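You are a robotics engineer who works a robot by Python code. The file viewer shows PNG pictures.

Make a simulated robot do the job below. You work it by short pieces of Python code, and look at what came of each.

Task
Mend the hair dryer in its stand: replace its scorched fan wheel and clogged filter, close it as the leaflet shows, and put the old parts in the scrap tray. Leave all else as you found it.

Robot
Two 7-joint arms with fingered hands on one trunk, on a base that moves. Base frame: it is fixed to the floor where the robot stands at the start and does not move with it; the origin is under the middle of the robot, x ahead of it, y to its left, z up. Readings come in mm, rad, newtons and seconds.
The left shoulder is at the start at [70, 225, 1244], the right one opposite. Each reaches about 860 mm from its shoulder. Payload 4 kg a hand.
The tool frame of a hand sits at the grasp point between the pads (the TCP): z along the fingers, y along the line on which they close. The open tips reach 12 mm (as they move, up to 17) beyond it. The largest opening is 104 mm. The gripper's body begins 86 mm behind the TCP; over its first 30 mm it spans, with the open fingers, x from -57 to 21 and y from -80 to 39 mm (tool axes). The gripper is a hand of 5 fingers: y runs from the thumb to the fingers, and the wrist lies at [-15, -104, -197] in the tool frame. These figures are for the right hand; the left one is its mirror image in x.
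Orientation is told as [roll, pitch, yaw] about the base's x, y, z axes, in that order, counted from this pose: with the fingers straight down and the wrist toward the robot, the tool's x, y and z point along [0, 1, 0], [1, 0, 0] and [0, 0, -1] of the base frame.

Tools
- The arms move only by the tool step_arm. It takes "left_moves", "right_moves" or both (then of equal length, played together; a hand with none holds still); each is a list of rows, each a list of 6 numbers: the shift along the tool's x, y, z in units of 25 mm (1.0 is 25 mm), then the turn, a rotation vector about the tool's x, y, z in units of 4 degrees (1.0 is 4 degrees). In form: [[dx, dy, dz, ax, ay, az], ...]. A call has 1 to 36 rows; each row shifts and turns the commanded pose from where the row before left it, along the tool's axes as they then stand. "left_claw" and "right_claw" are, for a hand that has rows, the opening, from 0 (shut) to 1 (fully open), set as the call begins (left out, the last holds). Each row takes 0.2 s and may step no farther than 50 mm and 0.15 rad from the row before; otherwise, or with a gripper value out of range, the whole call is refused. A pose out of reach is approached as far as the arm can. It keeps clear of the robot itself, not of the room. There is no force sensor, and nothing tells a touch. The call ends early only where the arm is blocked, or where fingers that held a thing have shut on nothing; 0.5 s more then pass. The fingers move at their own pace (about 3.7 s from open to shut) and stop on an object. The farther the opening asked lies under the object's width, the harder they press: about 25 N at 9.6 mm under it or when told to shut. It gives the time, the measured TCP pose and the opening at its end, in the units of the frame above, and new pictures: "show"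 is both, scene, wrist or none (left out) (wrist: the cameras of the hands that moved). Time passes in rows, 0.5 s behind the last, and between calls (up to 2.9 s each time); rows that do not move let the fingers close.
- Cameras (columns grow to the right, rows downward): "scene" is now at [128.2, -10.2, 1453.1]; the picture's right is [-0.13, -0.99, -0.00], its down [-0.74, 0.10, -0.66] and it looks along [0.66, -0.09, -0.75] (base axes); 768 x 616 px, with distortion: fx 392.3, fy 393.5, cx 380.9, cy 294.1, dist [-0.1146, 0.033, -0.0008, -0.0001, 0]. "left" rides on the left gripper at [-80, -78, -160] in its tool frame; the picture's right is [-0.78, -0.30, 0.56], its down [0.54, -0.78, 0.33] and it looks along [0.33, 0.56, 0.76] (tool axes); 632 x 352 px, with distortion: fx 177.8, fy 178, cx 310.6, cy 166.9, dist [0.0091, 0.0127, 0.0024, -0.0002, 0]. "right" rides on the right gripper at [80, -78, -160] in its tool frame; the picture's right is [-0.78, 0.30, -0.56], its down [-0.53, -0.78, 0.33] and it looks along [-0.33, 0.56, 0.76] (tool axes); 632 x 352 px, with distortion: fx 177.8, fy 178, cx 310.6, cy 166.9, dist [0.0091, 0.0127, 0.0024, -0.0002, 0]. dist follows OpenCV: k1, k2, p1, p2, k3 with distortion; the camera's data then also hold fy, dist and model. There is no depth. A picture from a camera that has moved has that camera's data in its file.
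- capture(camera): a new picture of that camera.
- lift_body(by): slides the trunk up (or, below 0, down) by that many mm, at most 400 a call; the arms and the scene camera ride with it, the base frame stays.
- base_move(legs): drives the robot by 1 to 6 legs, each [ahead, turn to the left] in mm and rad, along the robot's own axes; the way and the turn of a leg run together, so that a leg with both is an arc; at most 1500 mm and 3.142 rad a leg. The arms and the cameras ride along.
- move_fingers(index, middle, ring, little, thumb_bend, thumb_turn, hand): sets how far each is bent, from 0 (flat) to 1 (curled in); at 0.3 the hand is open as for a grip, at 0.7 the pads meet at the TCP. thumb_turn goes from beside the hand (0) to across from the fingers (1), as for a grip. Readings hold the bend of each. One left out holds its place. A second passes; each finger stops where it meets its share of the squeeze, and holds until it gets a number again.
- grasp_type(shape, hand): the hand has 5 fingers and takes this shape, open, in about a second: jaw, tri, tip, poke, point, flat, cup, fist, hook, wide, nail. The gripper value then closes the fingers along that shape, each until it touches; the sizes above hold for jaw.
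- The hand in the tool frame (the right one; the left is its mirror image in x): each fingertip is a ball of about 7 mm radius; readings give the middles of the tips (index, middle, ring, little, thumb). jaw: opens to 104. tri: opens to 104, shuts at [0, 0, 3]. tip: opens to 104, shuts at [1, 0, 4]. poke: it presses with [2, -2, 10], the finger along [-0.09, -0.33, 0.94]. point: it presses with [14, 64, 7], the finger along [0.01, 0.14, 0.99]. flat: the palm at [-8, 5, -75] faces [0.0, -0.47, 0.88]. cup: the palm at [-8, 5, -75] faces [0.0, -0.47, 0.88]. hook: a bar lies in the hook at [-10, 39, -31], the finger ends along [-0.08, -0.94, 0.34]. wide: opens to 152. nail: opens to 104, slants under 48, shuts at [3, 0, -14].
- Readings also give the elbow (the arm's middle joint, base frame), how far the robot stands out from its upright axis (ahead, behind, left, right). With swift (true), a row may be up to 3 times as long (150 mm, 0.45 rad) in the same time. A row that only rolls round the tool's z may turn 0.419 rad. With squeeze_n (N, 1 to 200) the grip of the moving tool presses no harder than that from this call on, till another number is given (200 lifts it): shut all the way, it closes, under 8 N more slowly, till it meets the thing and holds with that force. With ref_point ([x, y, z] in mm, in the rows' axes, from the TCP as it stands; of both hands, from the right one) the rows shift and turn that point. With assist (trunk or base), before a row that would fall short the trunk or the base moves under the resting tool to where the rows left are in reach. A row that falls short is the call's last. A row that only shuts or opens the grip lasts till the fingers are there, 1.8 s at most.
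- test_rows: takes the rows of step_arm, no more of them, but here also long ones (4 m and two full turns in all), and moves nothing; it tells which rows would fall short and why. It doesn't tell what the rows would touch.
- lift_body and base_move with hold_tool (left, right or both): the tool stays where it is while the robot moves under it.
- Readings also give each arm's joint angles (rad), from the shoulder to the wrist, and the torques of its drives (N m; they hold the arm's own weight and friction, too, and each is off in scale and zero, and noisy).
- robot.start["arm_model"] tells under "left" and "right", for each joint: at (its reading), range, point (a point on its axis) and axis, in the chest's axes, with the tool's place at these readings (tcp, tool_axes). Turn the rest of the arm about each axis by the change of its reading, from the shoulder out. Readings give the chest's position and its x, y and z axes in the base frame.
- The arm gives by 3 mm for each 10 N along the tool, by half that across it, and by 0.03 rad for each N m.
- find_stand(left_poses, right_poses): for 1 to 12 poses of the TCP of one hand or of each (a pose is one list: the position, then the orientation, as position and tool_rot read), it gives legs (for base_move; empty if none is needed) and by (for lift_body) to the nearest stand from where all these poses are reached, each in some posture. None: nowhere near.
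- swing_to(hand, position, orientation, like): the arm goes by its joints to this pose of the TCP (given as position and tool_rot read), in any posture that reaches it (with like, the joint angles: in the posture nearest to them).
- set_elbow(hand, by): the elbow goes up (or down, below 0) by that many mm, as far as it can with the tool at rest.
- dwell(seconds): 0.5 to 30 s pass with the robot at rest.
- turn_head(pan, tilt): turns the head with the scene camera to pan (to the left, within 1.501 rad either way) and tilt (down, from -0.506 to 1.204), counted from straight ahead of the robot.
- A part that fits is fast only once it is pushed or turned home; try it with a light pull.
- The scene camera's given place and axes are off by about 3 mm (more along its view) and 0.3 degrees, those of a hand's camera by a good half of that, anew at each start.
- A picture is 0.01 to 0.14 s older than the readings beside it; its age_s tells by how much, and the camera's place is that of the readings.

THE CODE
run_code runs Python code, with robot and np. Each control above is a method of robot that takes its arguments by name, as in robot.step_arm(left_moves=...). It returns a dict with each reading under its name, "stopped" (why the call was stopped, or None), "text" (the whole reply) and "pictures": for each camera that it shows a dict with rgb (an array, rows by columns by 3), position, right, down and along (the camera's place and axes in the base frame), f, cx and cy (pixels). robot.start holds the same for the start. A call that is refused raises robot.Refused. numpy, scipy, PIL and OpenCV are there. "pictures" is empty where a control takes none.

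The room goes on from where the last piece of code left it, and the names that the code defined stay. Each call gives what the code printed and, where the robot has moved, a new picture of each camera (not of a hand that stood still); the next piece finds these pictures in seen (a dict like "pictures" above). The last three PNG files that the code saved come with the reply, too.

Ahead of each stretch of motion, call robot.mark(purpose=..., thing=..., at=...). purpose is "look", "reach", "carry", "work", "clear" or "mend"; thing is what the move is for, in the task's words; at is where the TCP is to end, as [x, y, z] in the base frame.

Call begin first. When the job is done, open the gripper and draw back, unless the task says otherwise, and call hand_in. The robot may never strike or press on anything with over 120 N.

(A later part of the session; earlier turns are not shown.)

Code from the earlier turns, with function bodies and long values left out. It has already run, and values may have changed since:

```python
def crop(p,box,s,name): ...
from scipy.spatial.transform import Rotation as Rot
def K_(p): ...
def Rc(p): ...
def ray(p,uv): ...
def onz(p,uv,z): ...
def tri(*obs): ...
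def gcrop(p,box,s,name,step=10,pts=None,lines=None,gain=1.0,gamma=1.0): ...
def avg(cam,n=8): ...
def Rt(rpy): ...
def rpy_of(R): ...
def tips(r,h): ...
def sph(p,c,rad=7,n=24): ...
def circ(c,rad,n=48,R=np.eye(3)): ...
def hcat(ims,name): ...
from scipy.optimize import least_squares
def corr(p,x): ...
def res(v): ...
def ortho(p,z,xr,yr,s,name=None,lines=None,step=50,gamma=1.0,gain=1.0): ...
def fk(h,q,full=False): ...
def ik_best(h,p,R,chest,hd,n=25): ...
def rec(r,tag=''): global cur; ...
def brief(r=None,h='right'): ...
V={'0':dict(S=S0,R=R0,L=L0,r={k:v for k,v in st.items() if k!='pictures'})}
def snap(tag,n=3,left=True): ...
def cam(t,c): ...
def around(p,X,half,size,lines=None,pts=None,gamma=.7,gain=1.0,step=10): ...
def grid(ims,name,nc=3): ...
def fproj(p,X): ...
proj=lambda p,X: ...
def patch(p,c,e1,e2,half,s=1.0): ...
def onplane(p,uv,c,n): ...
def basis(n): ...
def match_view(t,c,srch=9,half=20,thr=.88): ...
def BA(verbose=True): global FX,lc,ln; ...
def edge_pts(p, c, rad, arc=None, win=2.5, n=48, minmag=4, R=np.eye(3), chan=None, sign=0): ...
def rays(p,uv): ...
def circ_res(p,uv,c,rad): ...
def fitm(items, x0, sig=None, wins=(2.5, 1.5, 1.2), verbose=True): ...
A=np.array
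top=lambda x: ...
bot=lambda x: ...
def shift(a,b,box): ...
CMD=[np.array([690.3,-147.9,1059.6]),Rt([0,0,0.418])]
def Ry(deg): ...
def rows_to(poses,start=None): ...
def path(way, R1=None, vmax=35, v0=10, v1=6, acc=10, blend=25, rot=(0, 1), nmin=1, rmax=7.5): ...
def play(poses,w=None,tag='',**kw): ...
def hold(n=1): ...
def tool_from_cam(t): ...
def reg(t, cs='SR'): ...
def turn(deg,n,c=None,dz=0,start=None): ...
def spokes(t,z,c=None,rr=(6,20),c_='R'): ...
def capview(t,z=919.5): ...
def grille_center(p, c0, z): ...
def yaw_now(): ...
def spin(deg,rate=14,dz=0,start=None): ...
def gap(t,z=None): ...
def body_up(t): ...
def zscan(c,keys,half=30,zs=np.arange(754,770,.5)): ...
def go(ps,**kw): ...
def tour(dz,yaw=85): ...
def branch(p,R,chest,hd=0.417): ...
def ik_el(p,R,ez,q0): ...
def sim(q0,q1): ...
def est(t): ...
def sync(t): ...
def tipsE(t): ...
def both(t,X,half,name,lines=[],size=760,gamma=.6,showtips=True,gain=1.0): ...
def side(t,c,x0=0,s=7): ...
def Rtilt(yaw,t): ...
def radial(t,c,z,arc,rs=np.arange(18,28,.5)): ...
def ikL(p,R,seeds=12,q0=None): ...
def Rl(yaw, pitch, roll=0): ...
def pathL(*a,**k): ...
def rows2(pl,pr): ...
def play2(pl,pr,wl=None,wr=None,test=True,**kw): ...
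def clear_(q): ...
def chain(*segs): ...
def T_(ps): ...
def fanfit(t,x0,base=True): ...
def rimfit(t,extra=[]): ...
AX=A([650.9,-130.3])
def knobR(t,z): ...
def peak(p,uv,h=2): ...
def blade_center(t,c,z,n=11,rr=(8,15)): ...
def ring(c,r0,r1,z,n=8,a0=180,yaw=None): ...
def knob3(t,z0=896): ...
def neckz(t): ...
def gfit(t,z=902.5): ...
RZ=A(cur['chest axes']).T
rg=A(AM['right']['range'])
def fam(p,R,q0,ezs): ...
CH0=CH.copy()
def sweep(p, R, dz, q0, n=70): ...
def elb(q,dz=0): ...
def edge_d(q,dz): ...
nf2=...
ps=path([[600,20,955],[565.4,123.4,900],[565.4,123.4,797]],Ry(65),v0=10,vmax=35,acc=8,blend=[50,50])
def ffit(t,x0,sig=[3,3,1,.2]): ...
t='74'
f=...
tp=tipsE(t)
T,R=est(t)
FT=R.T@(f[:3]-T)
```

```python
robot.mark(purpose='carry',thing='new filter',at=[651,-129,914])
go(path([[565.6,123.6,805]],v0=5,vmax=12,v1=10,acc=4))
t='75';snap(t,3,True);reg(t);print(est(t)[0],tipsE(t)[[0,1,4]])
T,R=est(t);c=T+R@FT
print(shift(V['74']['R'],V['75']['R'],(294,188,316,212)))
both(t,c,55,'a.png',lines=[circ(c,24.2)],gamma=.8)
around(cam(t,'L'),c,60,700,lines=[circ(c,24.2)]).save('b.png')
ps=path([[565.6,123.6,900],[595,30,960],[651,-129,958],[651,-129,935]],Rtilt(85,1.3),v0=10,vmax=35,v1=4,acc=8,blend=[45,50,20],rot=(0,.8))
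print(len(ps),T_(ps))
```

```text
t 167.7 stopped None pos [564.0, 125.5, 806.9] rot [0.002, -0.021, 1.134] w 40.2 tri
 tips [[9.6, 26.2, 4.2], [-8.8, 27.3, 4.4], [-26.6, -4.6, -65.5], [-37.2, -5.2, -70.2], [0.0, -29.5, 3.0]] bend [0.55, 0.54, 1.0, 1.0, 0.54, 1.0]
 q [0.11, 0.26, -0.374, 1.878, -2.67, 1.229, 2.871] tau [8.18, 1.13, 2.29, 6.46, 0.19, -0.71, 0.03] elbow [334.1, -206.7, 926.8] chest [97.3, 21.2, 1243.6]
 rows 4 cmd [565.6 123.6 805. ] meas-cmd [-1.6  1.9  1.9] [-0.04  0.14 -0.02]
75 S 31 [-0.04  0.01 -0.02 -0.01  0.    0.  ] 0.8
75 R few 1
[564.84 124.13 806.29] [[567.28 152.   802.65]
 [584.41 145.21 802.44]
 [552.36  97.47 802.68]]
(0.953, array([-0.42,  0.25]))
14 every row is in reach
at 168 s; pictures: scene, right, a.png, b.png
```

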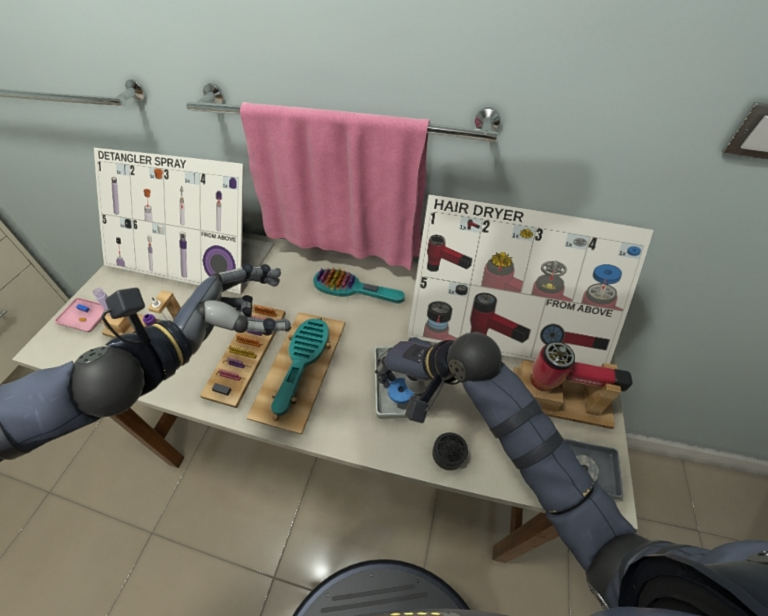

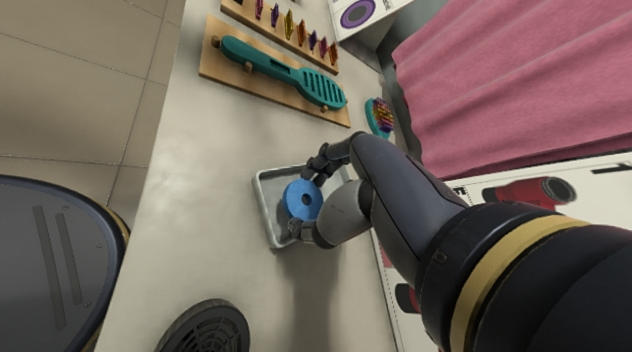

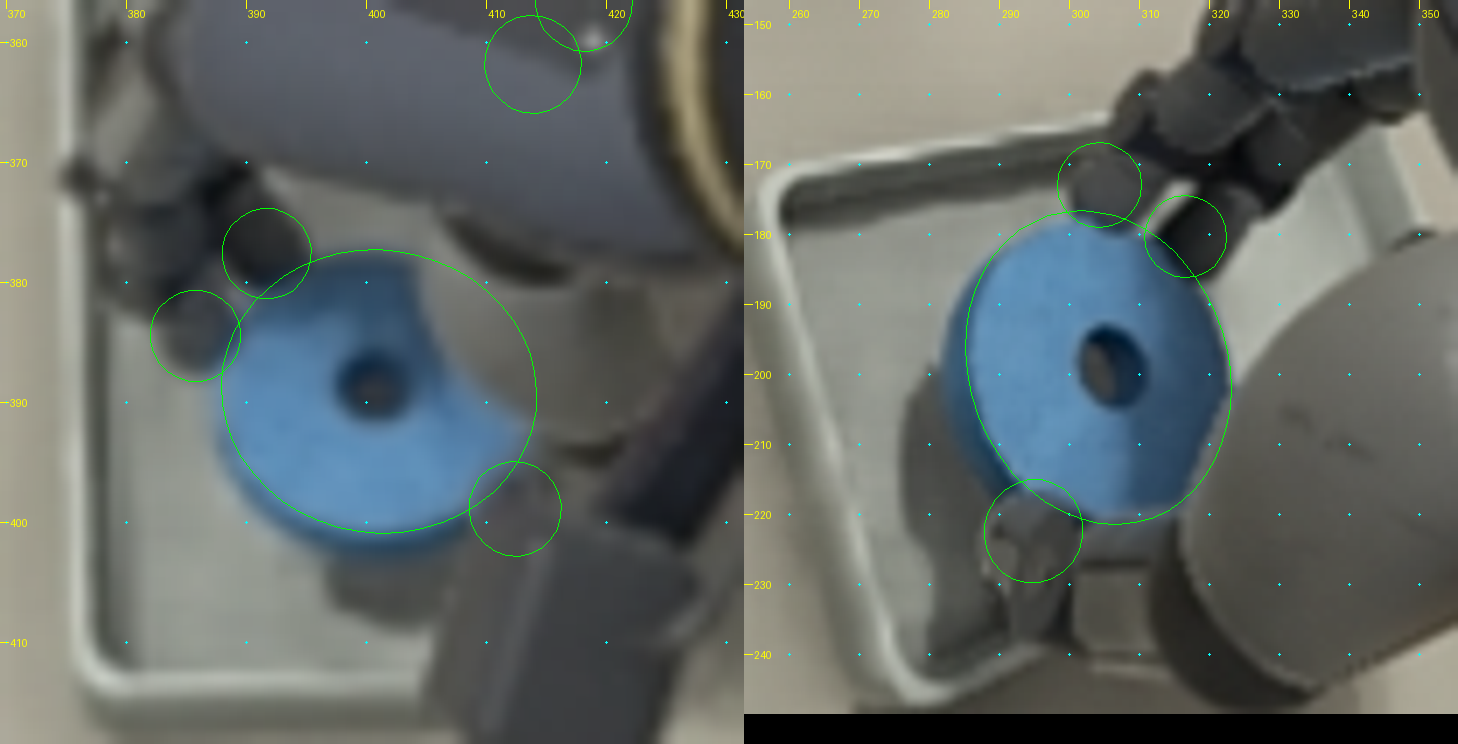

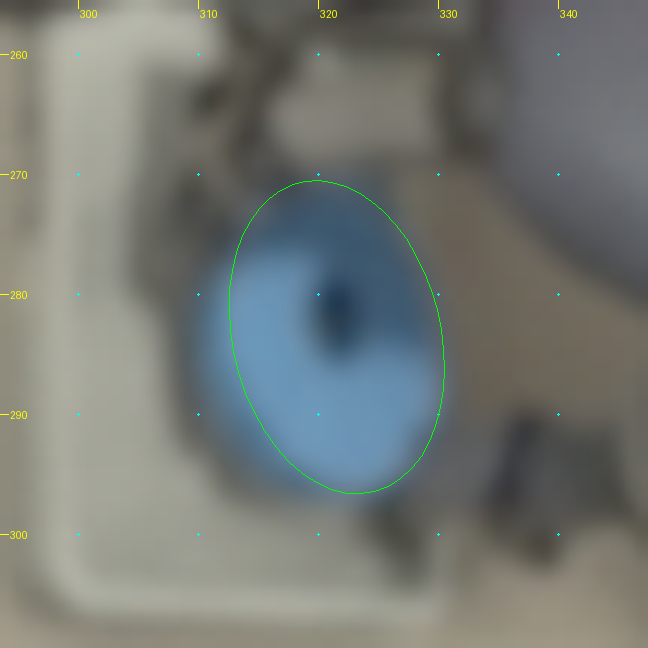

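```python
ps=path([[565.6,123.6,900],[595,30,960],[651,-129,958],[651,-129,933]],Rtilt(85,1.3),v0=10,vmax=35,v1=4,acc=8,blend=[45,50,20],rot=(0,.8))
go(ps)
t='76';snap(t,4,True);reg(t);T,R=est(t);c=T+R@FT;print(T,c)
f=fitm([(cam(t,'R'),top,(95,265),[1,0,-1]),(cam(t,'R'),top,(-80,0),[0,-1,-1]),(cam(t,'S'),top,(-60,50),[0,-1,-1]),(cam(t,'S'),top,(80,280),[1,0,-1])],[*c,24.2],sig=[3,3,2,.2],wins=(2,1.2,1))
b=neckz(t)
both(t,[*AX,918],45,'a.png',lines=[circ(f[:3],f[3]),circ(f[:3],6.3),circ(b,26.3)],gamma=.7,showtips=False)
both(t,[*AX,918],45,'b.png',gamma=.7,showtips=False)
print(R.T@(f[:3]-T))
```

```text
t 170.9 stopped None pos [650.5, -128.5, 932.9] rot [0.0, -0.021, 1.482] w 40.2 tri
 tips [[9.6, 26.2, 4.2], [-8.8, 27.3, 4.4], [-26.6, -4.6, -65.5], [-37.2, -5.2, -70.2], [0.0, -29.5, 3.0]] bend [0.55, 0.54, 1.0, 1.0, 0.54, 1.0]
 q [0.133, 0.721, 0.227, 1.808, -1.82, 1.655, 2.229] tau [7.72, 10.07, 4.3, 4.22, 0.48, -0.58, 0.0] elbow [388.3, -336.3, 1004.4] chest [97.3, 20.9, 1245.5]
 rows 14 cmd [ 651. -129.  933.] meas-cmd [-0.5  0.5 -0.1] [-0.1   0.01 -0.09]
76 S 26 [ 0.07  0.    0.11 -0.01 -0.   -0.01] 0.9
76 R 11 [ 0.17  0.57  0.11 -0.07  0.01  0.04] 1.3
[ 651.01 -128.68  933.1 ] [ 652.07 -130.4   931.49]
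[ 652.66 -129.55  930.05   24.19] [(17, 0.33), (8, 0.16), (13, 0.37), (26, 0.18)]
[ 651.13 -130.56  893.13] [(19, 0.08), (14, 0.14)]
[-1.73 -0.78  3.04]
at 171 s; pictures: scene, right, a.png, b.png
```

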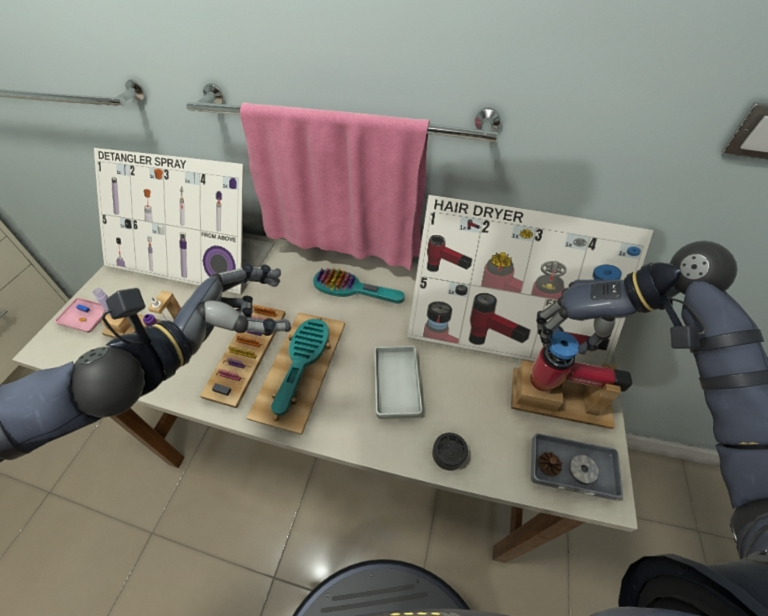

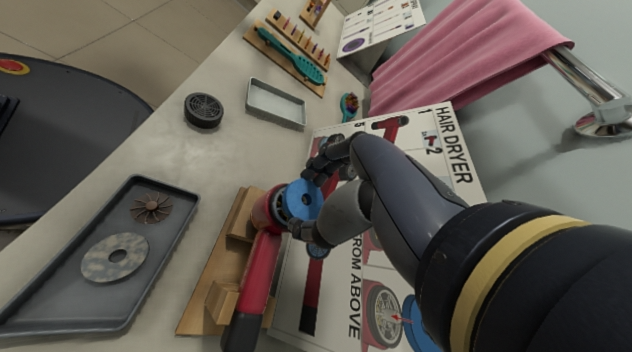

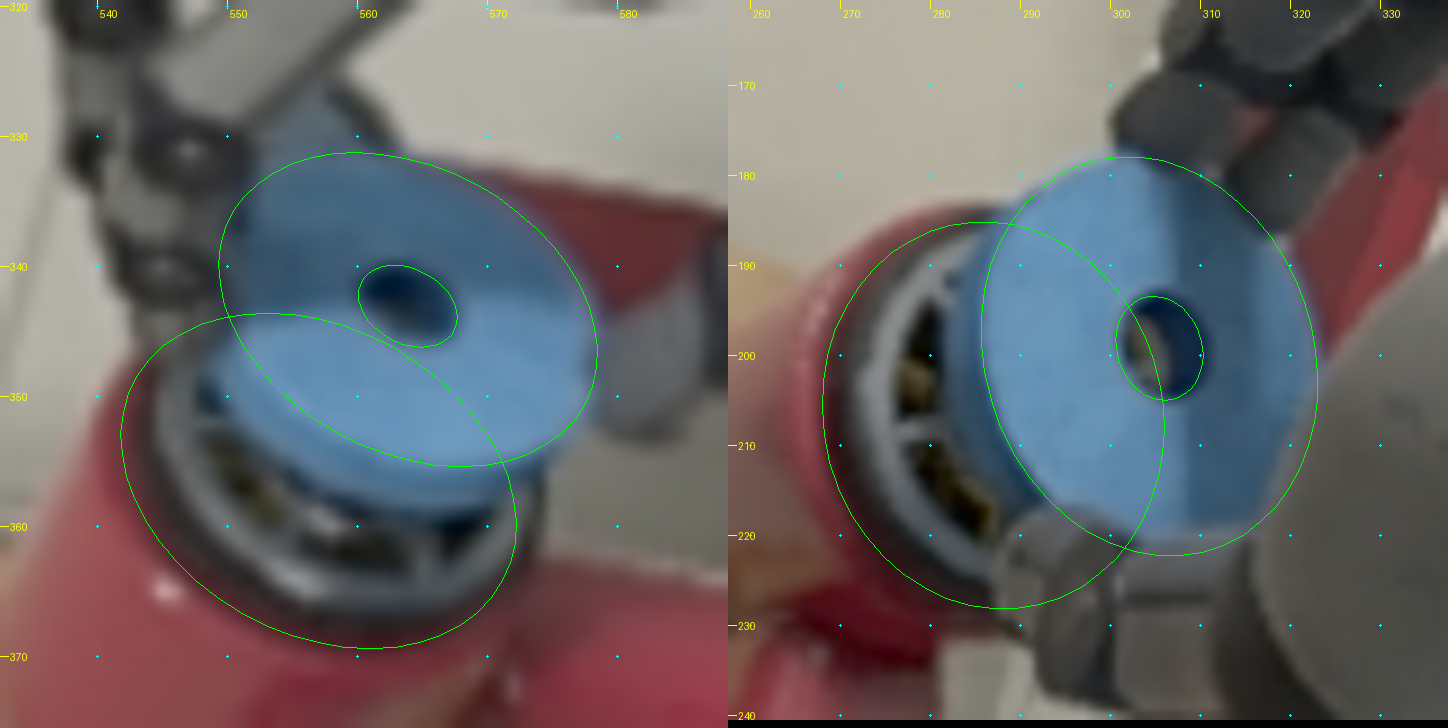

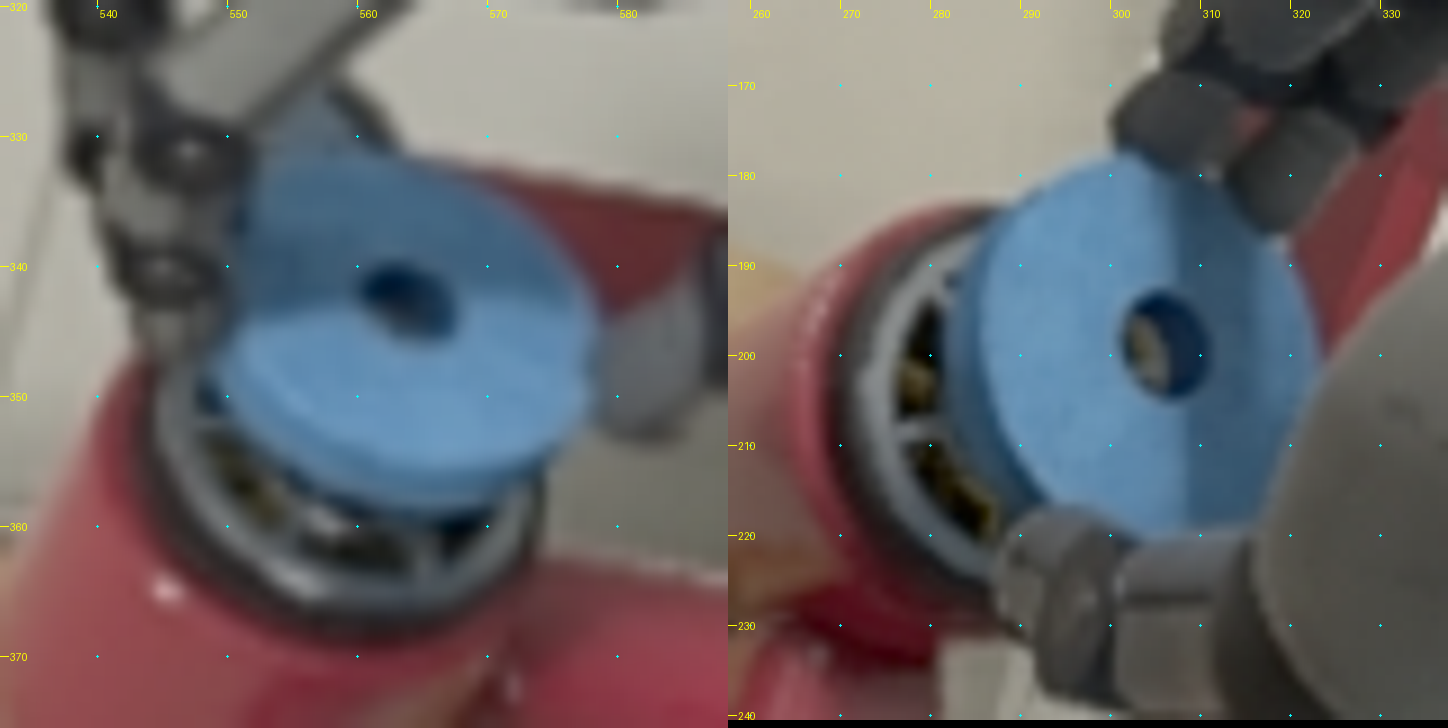

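```python
t='76'
h=fitm([(cam(t,'R'),top,(0,360),[1,1,1]),(cam(t,'S'),top,(0,360),[1,1,1])],[*f[:3],6.3],sig=[3,3,2,.5],wins=(1.5,1,1))
pt=fitm([(cam(k,c),top,(100,260),None) for k in ('70','71') for c in 'SR']+[(cam(k,c),top,(-60,60),[-1,-1,-1]) for k in ('70','71') for c in 'SR'],[650.8,-130.8,915.5,5.3],sig=[3,3,2,.5],wins=(1.2,1,1))
gr=fitm([(cam(k,c),top,(100,260),[-1,-1,-1]) for k in ('70','71') for c in 'R']+[(cam(k,c),top,(-70,20),[-1,-1,-1]) for k in ('70','71') for c in 'SR'],[650.8,-130.8,901,23.5],sig=[3,3,2,.5],wins=(1.2,1,1))
both('71',[*AX,910],35,'a.png',lines=[circ(pt[:3],pt[3]),circ(gr[:3],gr[3])],gamma=.7,showtips=False)
```

```text
[ 652.79 -129.5   930.92    6.42] [(49, 0.08), (49, 0.21)]
[ 651.79 -131.1   915.95    5.65] [(15, 0.43), (18, 0.2), (15, 0.6), (17, 0.34), (17, 0.43), (17, 0.05), (17, 0.2), (17, 0.05)]
[ 651.33 -130.86  900.62   23.97] [(22, 0.06), (22, 0.06), (13, 0.28), (13, 0.12), (13, 0.16), (13, 0.06)]
at 171 s; pictures: a.png
```

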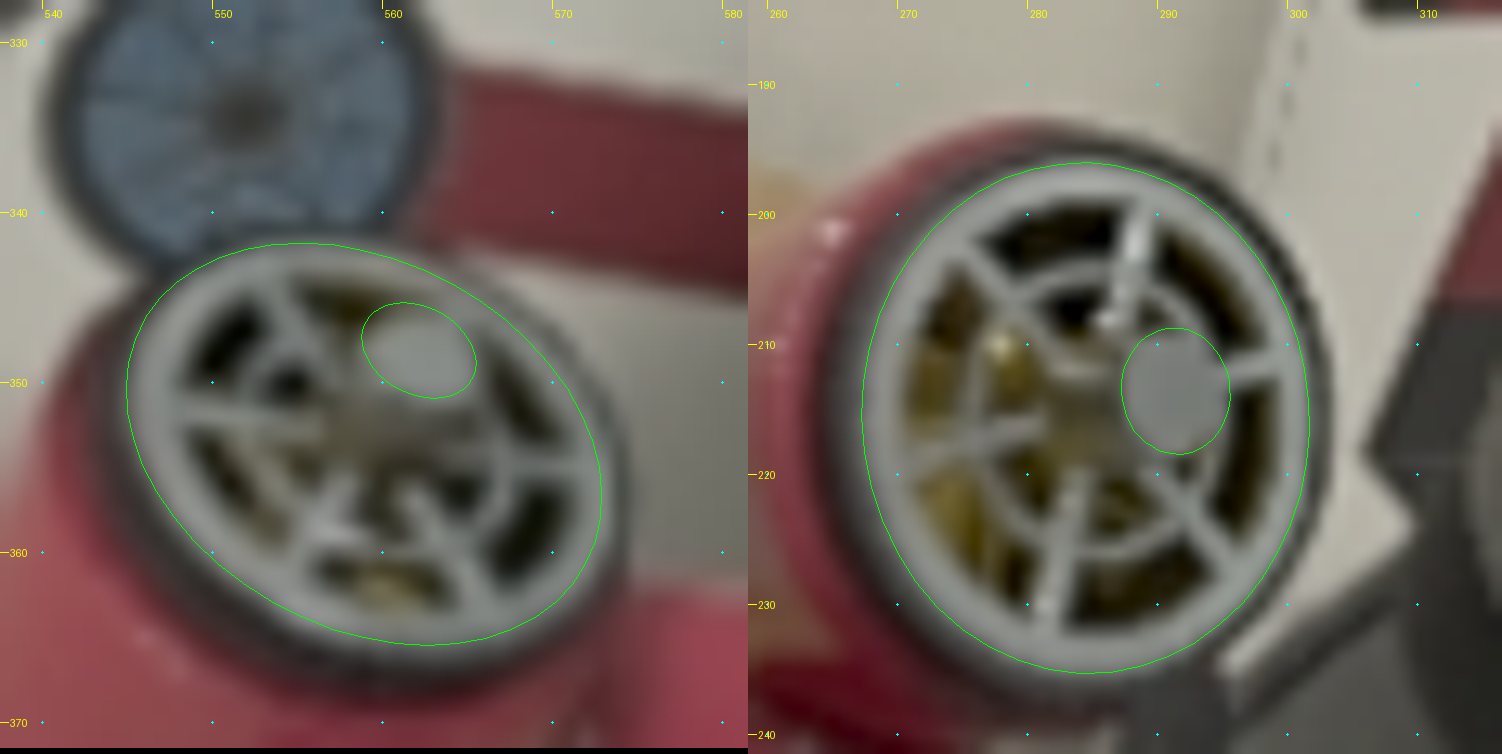

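```python
go(path([[649.7,-130.5,930],[649.7,-130.5,924.5]],v0=3,vmax=3,v1=2,acc=2,blend=1.5))
t='77';snap(t,3,False);reg(t);T,R=est(t);print(T)
print(shift(V['76']['R'],V[t]['R'],(294,188,316,212)))
f=fitm([(cam(t,'R'),top,(95,265),[1,0,-1]),(cam(t,'R'),top,(-80,0),[0,-1,-1]),(cam(t,'S'),top,(-60,50),[0,-1,-1]),(cam(t,'S'),top,(80,280),[1,0,-1])],[651.4,-131,T[2]-3,24.2],sig=[3,3,2,.2],wins=(2,1.2,1))
both(t,[*AX,915],45,'b.png',gamma=.7,showtips=False)
```

```text
t 171.9 stopped None pos [650.0, -129.1, 924.1] rot [0.0, -0.021, 1.482] w 40.2 tri
 tips [[9.6, 26.2, 4.2], [-8.8, 27.3, 4.4], [-26.6, -4.6, -65.5], [-37.2, -5.2, -70.2], [0.0, -29.5, 3.0]] bend [0.55, 0.54, 1.0, 1.0, 0.54, 1.0]
 q [0.115, 0.716, 0.229, 1.803, -1.824, 1.642, 2.213] tau [7.32, 9.85, 4.45, 4.2, 0.52, -0.6, 0.0] elbow [385.8, -337.6, 1003.9] chest [97.3, 20.9, 1245.5]
 rows 4 cmd [ 649.7 -130.5  924.5] meas-cmd [ 0.3  1.4 -0.4] [-0.1   0.01 -0.09]
77 S 27 [ 0.12  0.01  0.16 -0.01 -0.01 -0.01] 1.5
77 R 11 [-0.23  0.01  0.87 -0.01 -0.05  0.03] 1.8
[ 650.15 -130.17  925.41]
(0.995, array([-0.02,  0.02]))
[ 652.1  -131.12  922.24   24.29] [(16, 0.27), (9, 0.1), (14, 0.39), (27, 0.17)]
at 172 s; pictures: scene, right, b.png
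```

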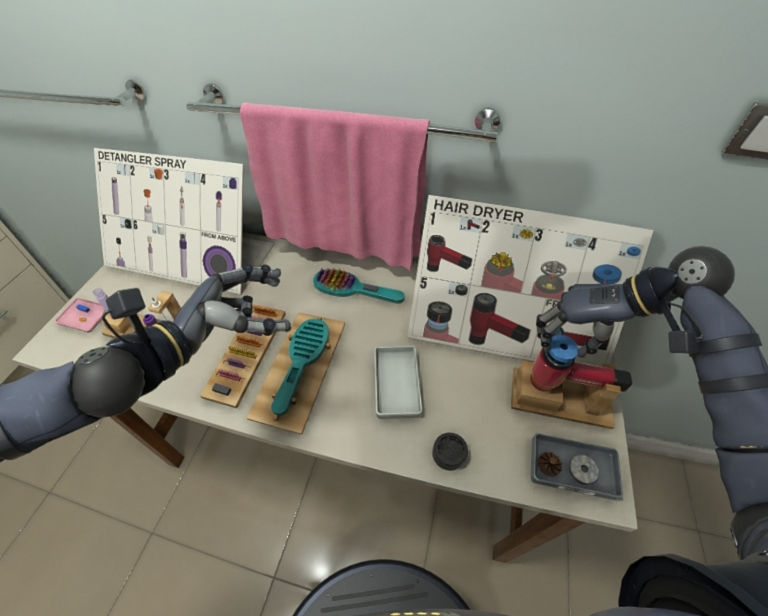

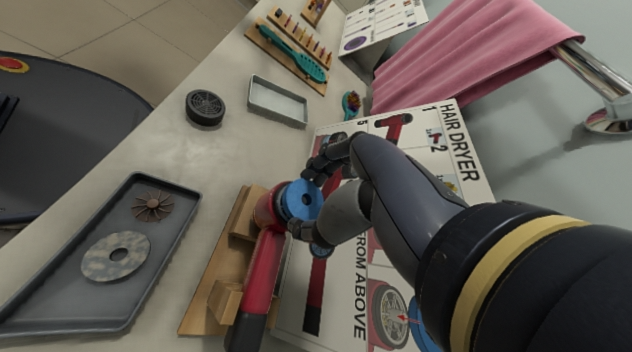

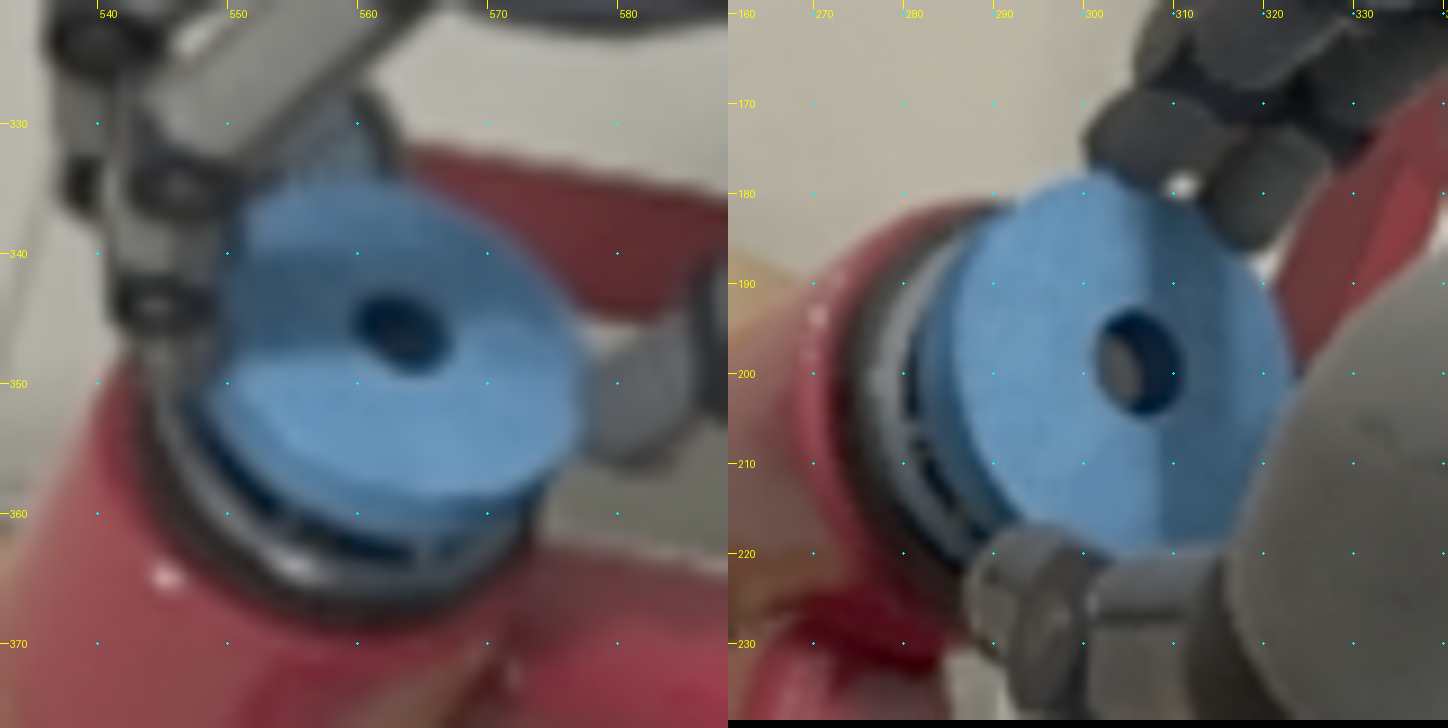

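```python
go(path([[649.4,-130.4,913.3]],v0=3,vmax=3.5,v1=1.5,acc=2))
t='78';snap(t,3,False);reg(t);T,R=est(t);print(T)
print(shift(V['76']['R'],V[t]['R'],(282,184,299,214)))
def ffit2(t,z): return fitm([(cam(t,'R'),top,(95,265),[1,0,-1]),(cam(t,'R'),top,(-80,0),[0,-1,-1]),(cam(t,'S'),top,(-60,50),[0,-1,-1]),(cam(t,'S'),top,(80,280),[1,0,-1])],[651.4,-131,z,24.2],sig=[3,3,2,.2],wins=(2,1.2,1))
f=ffit2(t,T[2]-3)
both(t,[*AX,910],45,'a.png',gamma=.7,showtips=False)
ks={k:(v['r']['time_s']) for k,v in V.items() if 60<v['r']['time_s']<70};print(ks)
k=[k for k,v in ks.items() if abs(v-67.8)<.2][0]
both(k,[*AX,910],45,'b.png',gamma=.7,showtips=False)
```

```text
t 173.5 stopped None pos [650.4, -129.0, 914.8] rot [0.0, -0.021, 1.482] w 40.2 tri
 tips [[9.6, 26.2, 4.2], [-8.8, 27.3, 4.4], [-26.6, -4.6, -65.5], [-37.2, -5.2, -70.2], [0.0, -29.5, 3.0]] bend [0.55, 0.55, 1.0, 1.0, 0.54, 1.0]
 q [0.101, 0.707, 0.223, 1.789, -1.836, 1.621, 2.19] tau [6.03, 9.44, 4.0, 3.93, 0.22, -0.56, -0.06] elbow [380.7, -338.5, 1000.9] chest [97.0, 20.9, 1245.5]
 rows 4 cmd [ 649.4 -130.4  913.3] meas-cmd [1.  1.4 1.5] [-0.1   0.01 -0.09]
78 S 27 [ 0.12 -0.02  0.17 -0.01 -0.01 -0.02] 1.5
78 R 11 [-0.44  0.01  0.28 -0.02 -0.08 -0.03] 1.3
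[ 650.23 -129.58  914.62]
(0.971, array([-0.01,  0.44]))
[ 651.87 -130.5   911.53   24.32] [(15, 0.23), (11, 0.1), (13, 0.28), (26, 0.18)]
{'22': 60.5, '23': 64.4, '24': 67.8, '25': 69.2}
at 174 s; pictures: scene, right, a.png, b.png
```

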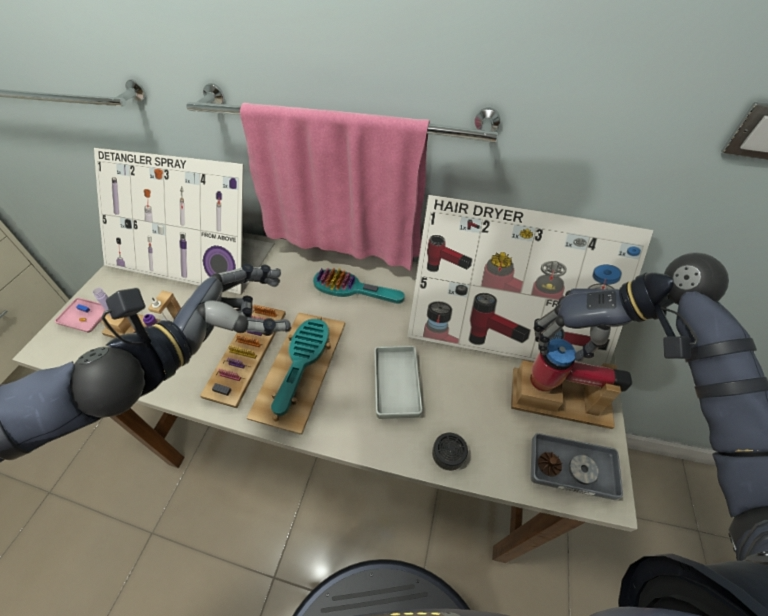

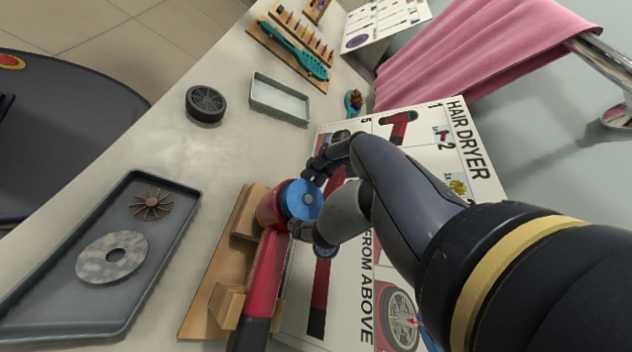

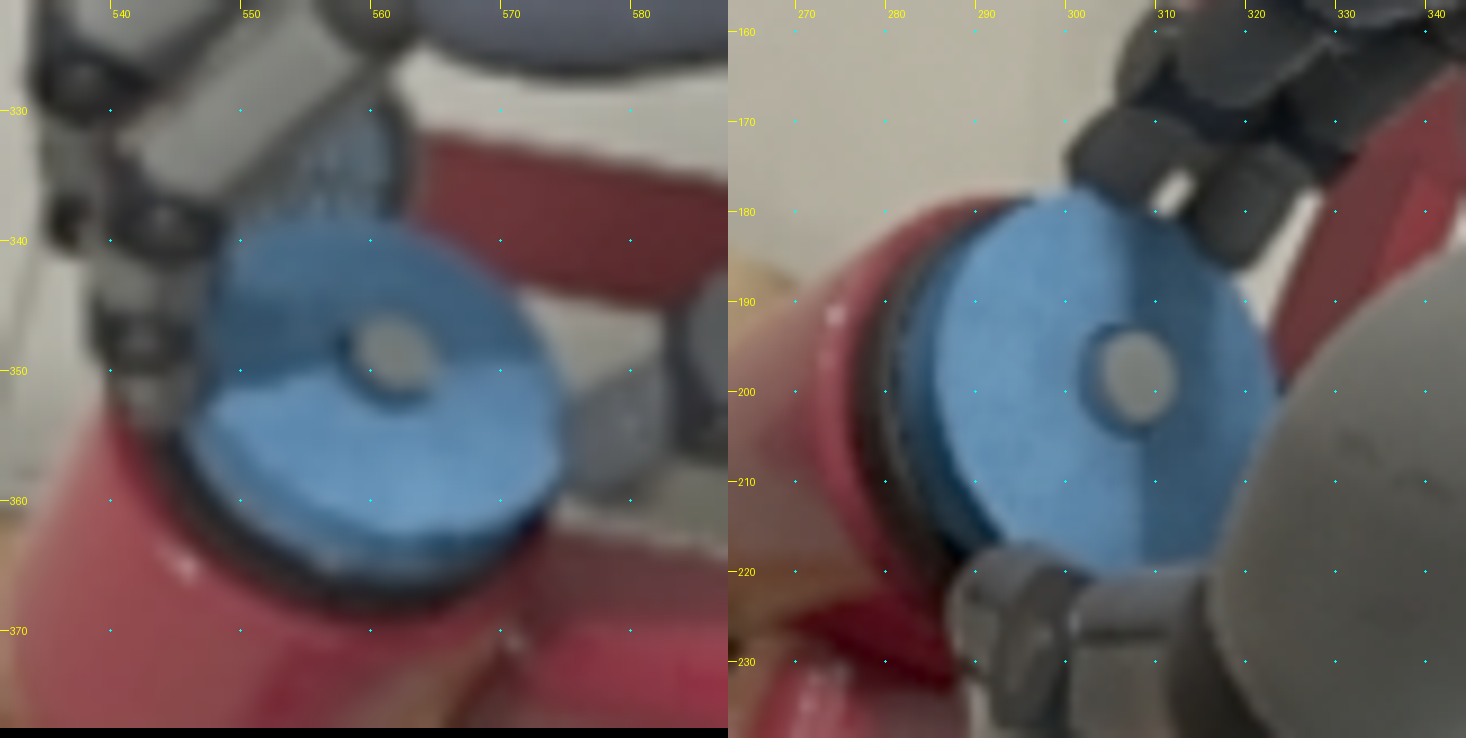

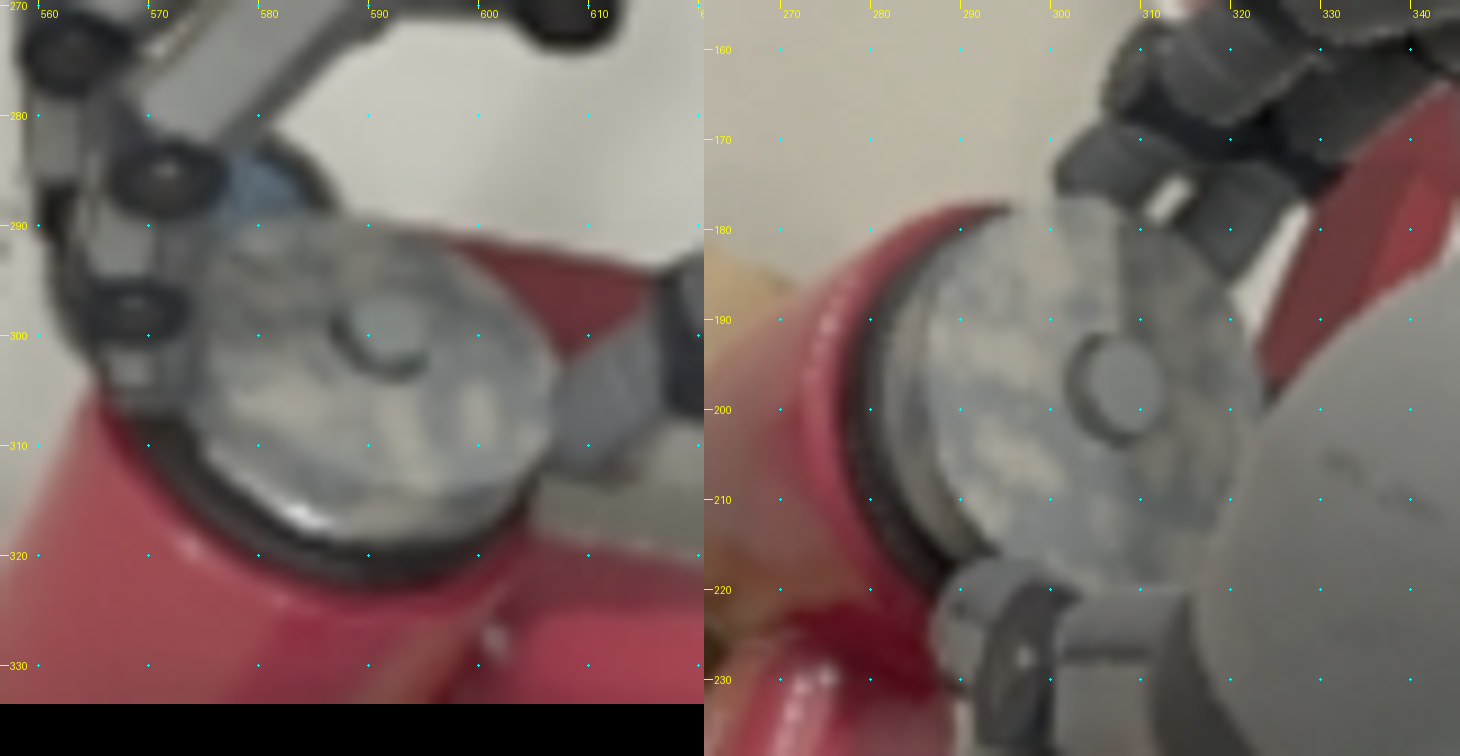

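```python
cp=fitm([(cam(k,c),top,(100,260),[1,1,1]) for k in ('76','78') for c in 'SR']+[(cam(k,c),lambda x:(A([x[0],x[1],760]),x[3]),(-80,80),[1,1,1]) for k in ('76','78') for c in 'SR'],[488,13,786,29.5],sig=[4,4,1,.5],wins=(2,1.2,1))
both('78',[488,13,775],50,'a.png',lines=[circ(cp[:3],cp[3]),circ([cp[0],cp[1],760],cp[3])],showtips=False)
def follow(p,yws,q,dz=125):
    pc=RZ.T@(A(p)-CH0-[0,0,dz]);q=A(q,float)
    for i,y in enumerate(yws):
        Rcx=RZ.T@Ry(y);q0=q.copy()
        def f(q):
            a,b=fk('right',q,True)[:2];return np.r_[a-pc,200*Rot.from_matrix(b@Rcx.T).as_rotvec(),.5*(q-q0),30*np.maximum(0,q-rg[:,1]+.12),30*np.maximum(0,rg[:,0]+.12-q)]
        s=least_squares(f,q,max_nfev=40);q=s.x
        print(y,round(np.linalg.norm(s.fun[:6]),1),round(min((q-rg[:,0]).min(),(rg[:,1]-q).min()),2),q.round(2),elb(q,dz).round(0),clear_(q)[1:])
    return q
CH=A(cur['chest position'])
q=follow([*AX,914],range(90,301,15),cur['right_joint angles'])
print();follow([488,13,776],range(90,301,15),cur['right_joint angles'])
for d in (150,165,180,195):
    print(85+d,T_(spin(d,18)))
print(T_(spin(165,18)+spin(-200,18,start=spin(165,18)[-1])))
```

```text
[488.52  13.46 785.33  29.34] [(22, 0.2), (22, 0.13), (22, 0.21), (22, 0.1), (22, 0.16), (22, 0.21), (22, 0.15), (22, 0.25)]
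90 0.0 0.34 [ 0.15  0.73  0.18  1.75 -1.81  1.66  2.13] [ 393. -337. 1004.] (2, 104, 905)
105 0.0 0.23 [ 0.25  0.75  0.09  1.65 -1.74  1.78  1.91] [ 416. -331. 1014.] (2, 98, 905)
120 0.0 0.12 [ 0.36  0.76 -0.03  1.55 -1.69  1.89  1.7 ] [ 439. -324. 1026.] (2, 93, 905)
135 0.0 0.12 [ 0.5   0.87 -0.3   1.47 -1.56  1.89  1.49] [ 463. -335. 1060.] (2, 92, 905)
150 0.0 0.12 [ 0.69  0.94 -0.62  1.41 -1.45  1.89  1.28] [ 488. -337. 1095.] (2, 96, 905)
165 0.0 0.12 [ 0.91  0.97 -0.96  1.37 -1.37  1.89  1.06] [ 509. -331. 1128.] (2, 99, 905)
180 0.0 0.12 [ 1.11  0.97 -1.27  1.37 -1.34  1.89  0.84] [ 527. -321. 1157.] (2, 99, 905)
195 0.0 0.12 [ 1.26  0.94 -1.51  1.39 -1.34  1.89  0.64] [ 539. -309. 1180.] (2, 104, 905)
210 0.0 0.12 [ 1.36  0.91 -1.66  1.44 -1.39  1.89  0.45] [ 547. -299. 1196.] (2, 103, 905)
225 0.0 0.12 [ 1.43  0.9  -1.76  1.51 -1.48  1.89  0.27] [ 552. -293. 1206.] (2, 98, 905)
240 0.0 0.12 [ 1.46  0.89 -1.81  1.61 -1.59  1.89  0.1 ] [ 553. -292. 1212.] (2, 100, 905)
255 0.0 0.13 [ 1.48  0.91 -1.85  1.71 -1.72  1.87 -0.06] [ 552. -295. 1217.] (2, 111, 905)
270 0.0 0.17 [ 1.51  0.93 -1.9   1.81 -1.85  1.84 -0.23] [ 549. -302. 1223.] (2, 129, 905)
285 0.0 0.22 [ 1.54  0.97 -1.95  1.92 -1.99  1.79 -0.4 ] [ 543. -314. 1228.] (2, 127, 905)
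300 0.0 0.29 [ 1.57  1.02 -2.    2.02 -2.14  1.72 -0.59] [ 535. -329. 1233.] (2, 121, 905)

90 0.0 0.49 [-0.2   0.39 -0.14  2.02 -2.3   1.32  2.26] [ 264. -286.  938.] (82, 170, 767)
105 0.0 0.57 [-0.1   0.44 -0.19  1.95 -2.16  1.42  2.06] [ 298. -288.  942.] (76, 164, 767)
120 0.0 0.48 [-0.    0.48 -0.27  1.87 -2.06  1.53  1.87] [ 329. -283.  946.] (64, 159, 767)
135 0.0 0.36 [ 0.1   0.49 -0.35  1.79 -2.    1.65  1.69] [ 357. -273.  951.] (62, 158, 767)
150 0.0 0.25 [ 0.2   0.49 -0.45  1.72 -1.97  1.76  1.51] [ 382. -260.  956.] (65, 162, 767)
165 0.0 0.15 [ 0.29  0.47 -0.55  1.66 -1.96  1.86  1.33] [ 403. -245.  961.] (72, 165, 767)
180 0.0 0.12 [ 0.42  0.51 -0.74  1.62 -1.9   1.89  1.18] [ 435. -239.  979.] (60, 165, 767)
195 0.0 0.12 [ 0.56  0.54 -0.97  1.59 -1.84  1.89  1.04] [ 466. -231. 1001.] (65, 170, 767)
210 0.0 0.12 [ 0.69  0.54 -1.18  1.58 -1.81  1.89  0.88] [ 491. -218. 1022.] (88, 169, 767)
225 0.0 0.12 [ 0.81  0.52 -1.37  1.59 -1.81  1.89  0.73] [ 510. -203. 1040.] (106, 164, 767)
240 0.0 0.12 [ 0.9   0.49 -1.53  1.63 -1.84  1.89  0.58] [ 523. -189. 1056.] (117, 166, 767)
255 0.0 0.12 [ 0.96  0.47 -1.66  1.68 -1.9   1.89  0.43] [ 533. -176. 1068.] (119, 177, 767)
270 0.0 0.12 [ 1.01  0.45 -1.76  1.74 -1.99  1.89  0.28] [ 539. -168. 1077.] (112, 195, 767)
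285 0.0 0.13 [ 1.05  0.44 -1.86  1.82 -2.1   1.88  0.14] [ 544. -163. 1086.] (108, 193, 767)
300 0.0 0.16 [ 1.1   0.44 -1.96  1.89 -2.21  1.85 -0.01] [ 549. -160. 1096.] (110, 187, 767)
235 every row is in reach
250 every row is in reach
265 every row is in reach
280 every row is in reach
right hand would fall short: row 26 (row 26: joint 7 at its end (1 is at the shoulder); short by 0.0 mm and 0.122 rad; another posture of the arm reaches the last pose; with assist the robot looks for a place from which the rows are in reach)
at 174 s; pictures: scene, a.png
```

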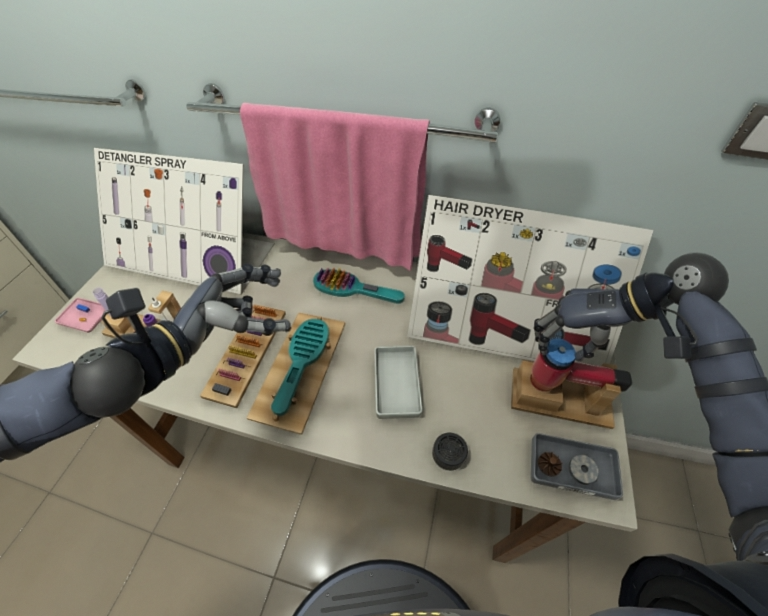

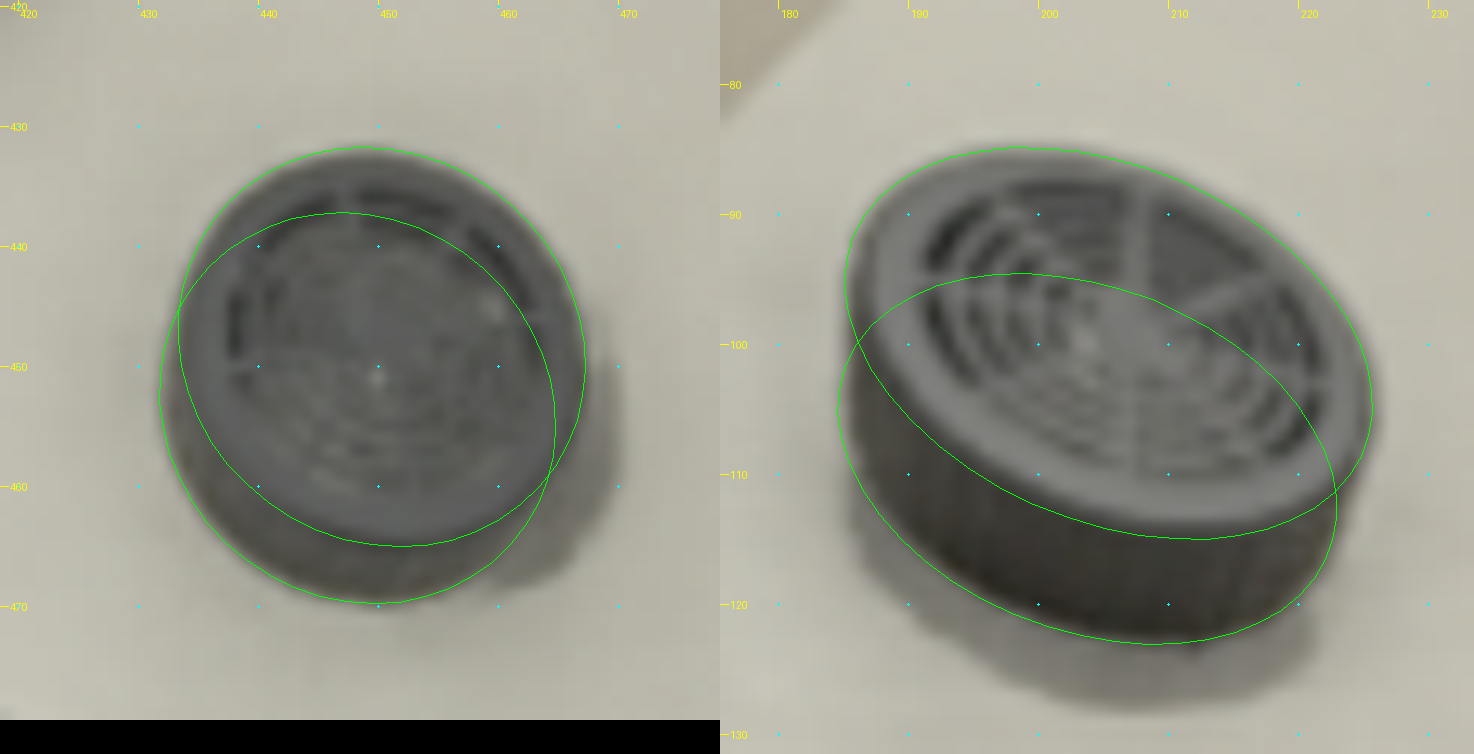

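```python
sv=list(CMD);R=CMD[1]
p1=[(A([649.8,-130.6,914.0]),R),(A([650.2,-130.9,914.6]),R),(A([650.5,-131,916]),R)]
CMD[:]=list(p1[-1]);p1+=path([[650.5,-131,940]],Ry(85),v0=5,vmax=16,v1=16,acc=5);CMD[:]=list(p1[-1])
p2=path([[645,-126,962],[510,-5,935],[488.5,13,860],[488.5,13,806]],Ry(264.9),v0=14,vmax=26,v1=6,acc=6,blend=[20,60,20],rmax=16,rot=(0,.92));CMD[:]=sv
print(len(p1),len(p2),T_(p1+p2))
q=A(cur['right_joint angles'])
for p,R in p2:
    pc=RZ.T@(A(p)-CH);Rcx=RZ.T@R;q0=q.copy()
    def f(q):
        a,b=fk('right',q,True)[:2];return np.r_[a-pc,200*Rot.from_matrix(b@Rcx.T).as_rotvec(),.5*(q-q0),30*np.maximum(0,q-rg[:,1]+.12),30*np.maximum(0,rg[:,0]+.12-q)]
    q=least_squares(f,q,max_nfev=40).x;print(p.round(0),round(np.degrees(np.arctan2(R[1,1],R[0,1]))%360),clear_(q)[1:],elb(q,125).round(0))
```

```text
6 15 every row is in reach
[ 645. -126.  954.] 94 (39, 128, 942) [ 409. -340. 1015.]
[ 630. -112.  959.] 105 (43, 137, 946) [ 420. -333. 1018.]
[612. -96. 955.] 117 (40, 145, 943) [ 429. -325. 1019.]
[593. -80. 952.] 131 (42, 157, 939) [ 445. -329. 1035.]
[575. -63. 948.] 146 (56, 173, 936) [ 465. -327. 1054.]
[557. -47. 944.] 161 (78, 192, 932) [ 488. -318. 1075.]
[539. -31. 940.] 177 (99, 202, 927) [ 511. -301. 1095.]
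[522. -16. 930.] 192 (116, 216, 918) [ 531. -277. 1112.]
[507.  -3. 915.] 207 (135, 223, 903) [ 546. -249. 1122.]
[498.   5. 894.] 222 (152, 213, 881) [ 555. -223. 1125.]
[492.  10. 871.] 235 (157, 207, 858) [ 558. -200. 1124.]
[489.  13. 847.] 247 (143, 204, 834) [ 557. -184. 1117.]
[488.  13. 828.] 258 (128, 203, 815) [ 556. -173. 1113.]
[488.  13. 814.] 265 (120, 205, 802) [ 555. -167. 1110.]
[488.  13. 806.] 265 (117, 200, 794) [ 554. -165. 1107.]
at 174 s; pictures: scene
```

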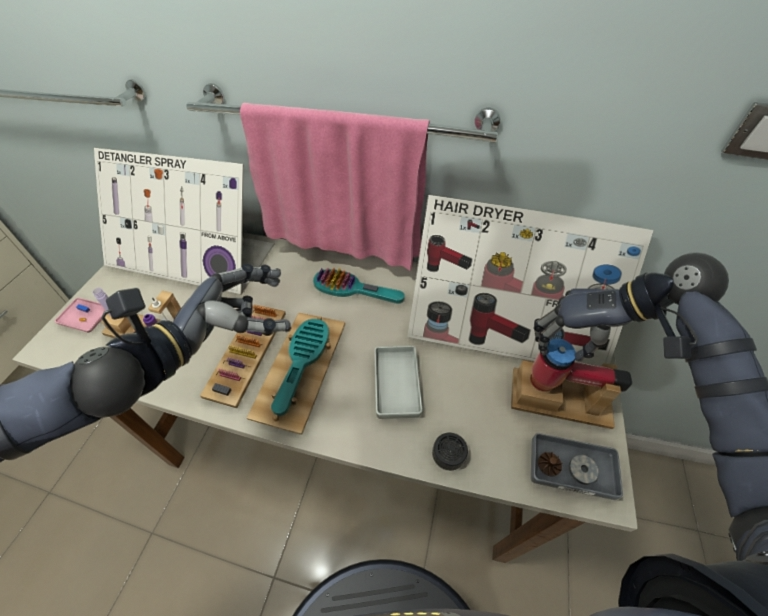

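```python
robot.mark(purpose='clear',thing='new filter',at=[650.5,-131,940])
go(p1,w=75)
t='79';snap(t,3,False);reg(t);f=ffit2(t,912);print('filter',f)
assert abs(f[2]-911.8)<1.5
robot.mark(purpose='reach',thing='cap',at=[488.5,13,776])
go(p2)
both('79',[*AX,910],45,'b.png',gamma=.7,showtips=False)
t='80';snap(t,3,True);reg(t,'S');print(est(t)[0],tipsE(t)[[0,1,4]])
tp=tipsE(t);print(np.linalg.norm(tp[[0,1,4],:2]-cp[:2],axis=1))
both(t,[488,13,785],60,'a.png',lines=[circ(cp[:3],cp[3]),circ([cp[0],cp[1],760],cp[3])])
```

```text
t 176.0 stopped None pos [649.0, -129.8, 940.2] rot [0.0, -0.003, 1.481] w 75.7 tri
 tips [[8.2, 43.5, 3.8], [-8.9, 44.9, 4.2], [-25.1, -7.6, -55.5], [-36.9, -7.8, -62.0], [-0.1, -45.6, 2.5]] bend [0.41, 0.41, 0.95, 0.96, 0.4, 0.99]
 q [0.14, 0.74, 0.22, 1.824, -1.815, 1.665, 2.253] tau [7.93, 9.75, 4.41, 4.07, 0.43, -0.58, 0.1] elbow [388.5, -341.8, 1006.5] chest [97.1, 20.8, 1245.4]
 rows 6 cmd [ 650.5 -131.   940. ] meas-cmd [-1.5  1.2  0.2] [ 0.17 -0.02 -0.14]
79 S 26 [ 0.01 -0.01  0.05 -0.01 -0.   -0.02] 1.7
79 R 14 [ 0.12  0.3   0.18 -0.01  0.02  0.01] 1.1
[ 651.52 -130.63  911.95   24.47] [(23, 0.1), (11, 0.29), (13, 0.25), (27, 0.19)]
filter [ 651.52 -130.63  911.95   24.47]
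Traceback (most recent call last):
  File "code105", line 6, in <module>
    go(p2)
    ~~^^^^
  File "code32", line 5, in go
    return play(ps,**kw)
  File "code12", line 32, in play
    r=rec(robot.step_arm(right_moves=rows_to(poses),**kw),tag)
          ~~~~~~~~~~~~~~^^^^^^^^^^^^^^^^^^^^^^^^^^^^^^^^^
Refused: row 1 steps farther than a row can; nothing moved
at 176 s; pictures: scene, right
```

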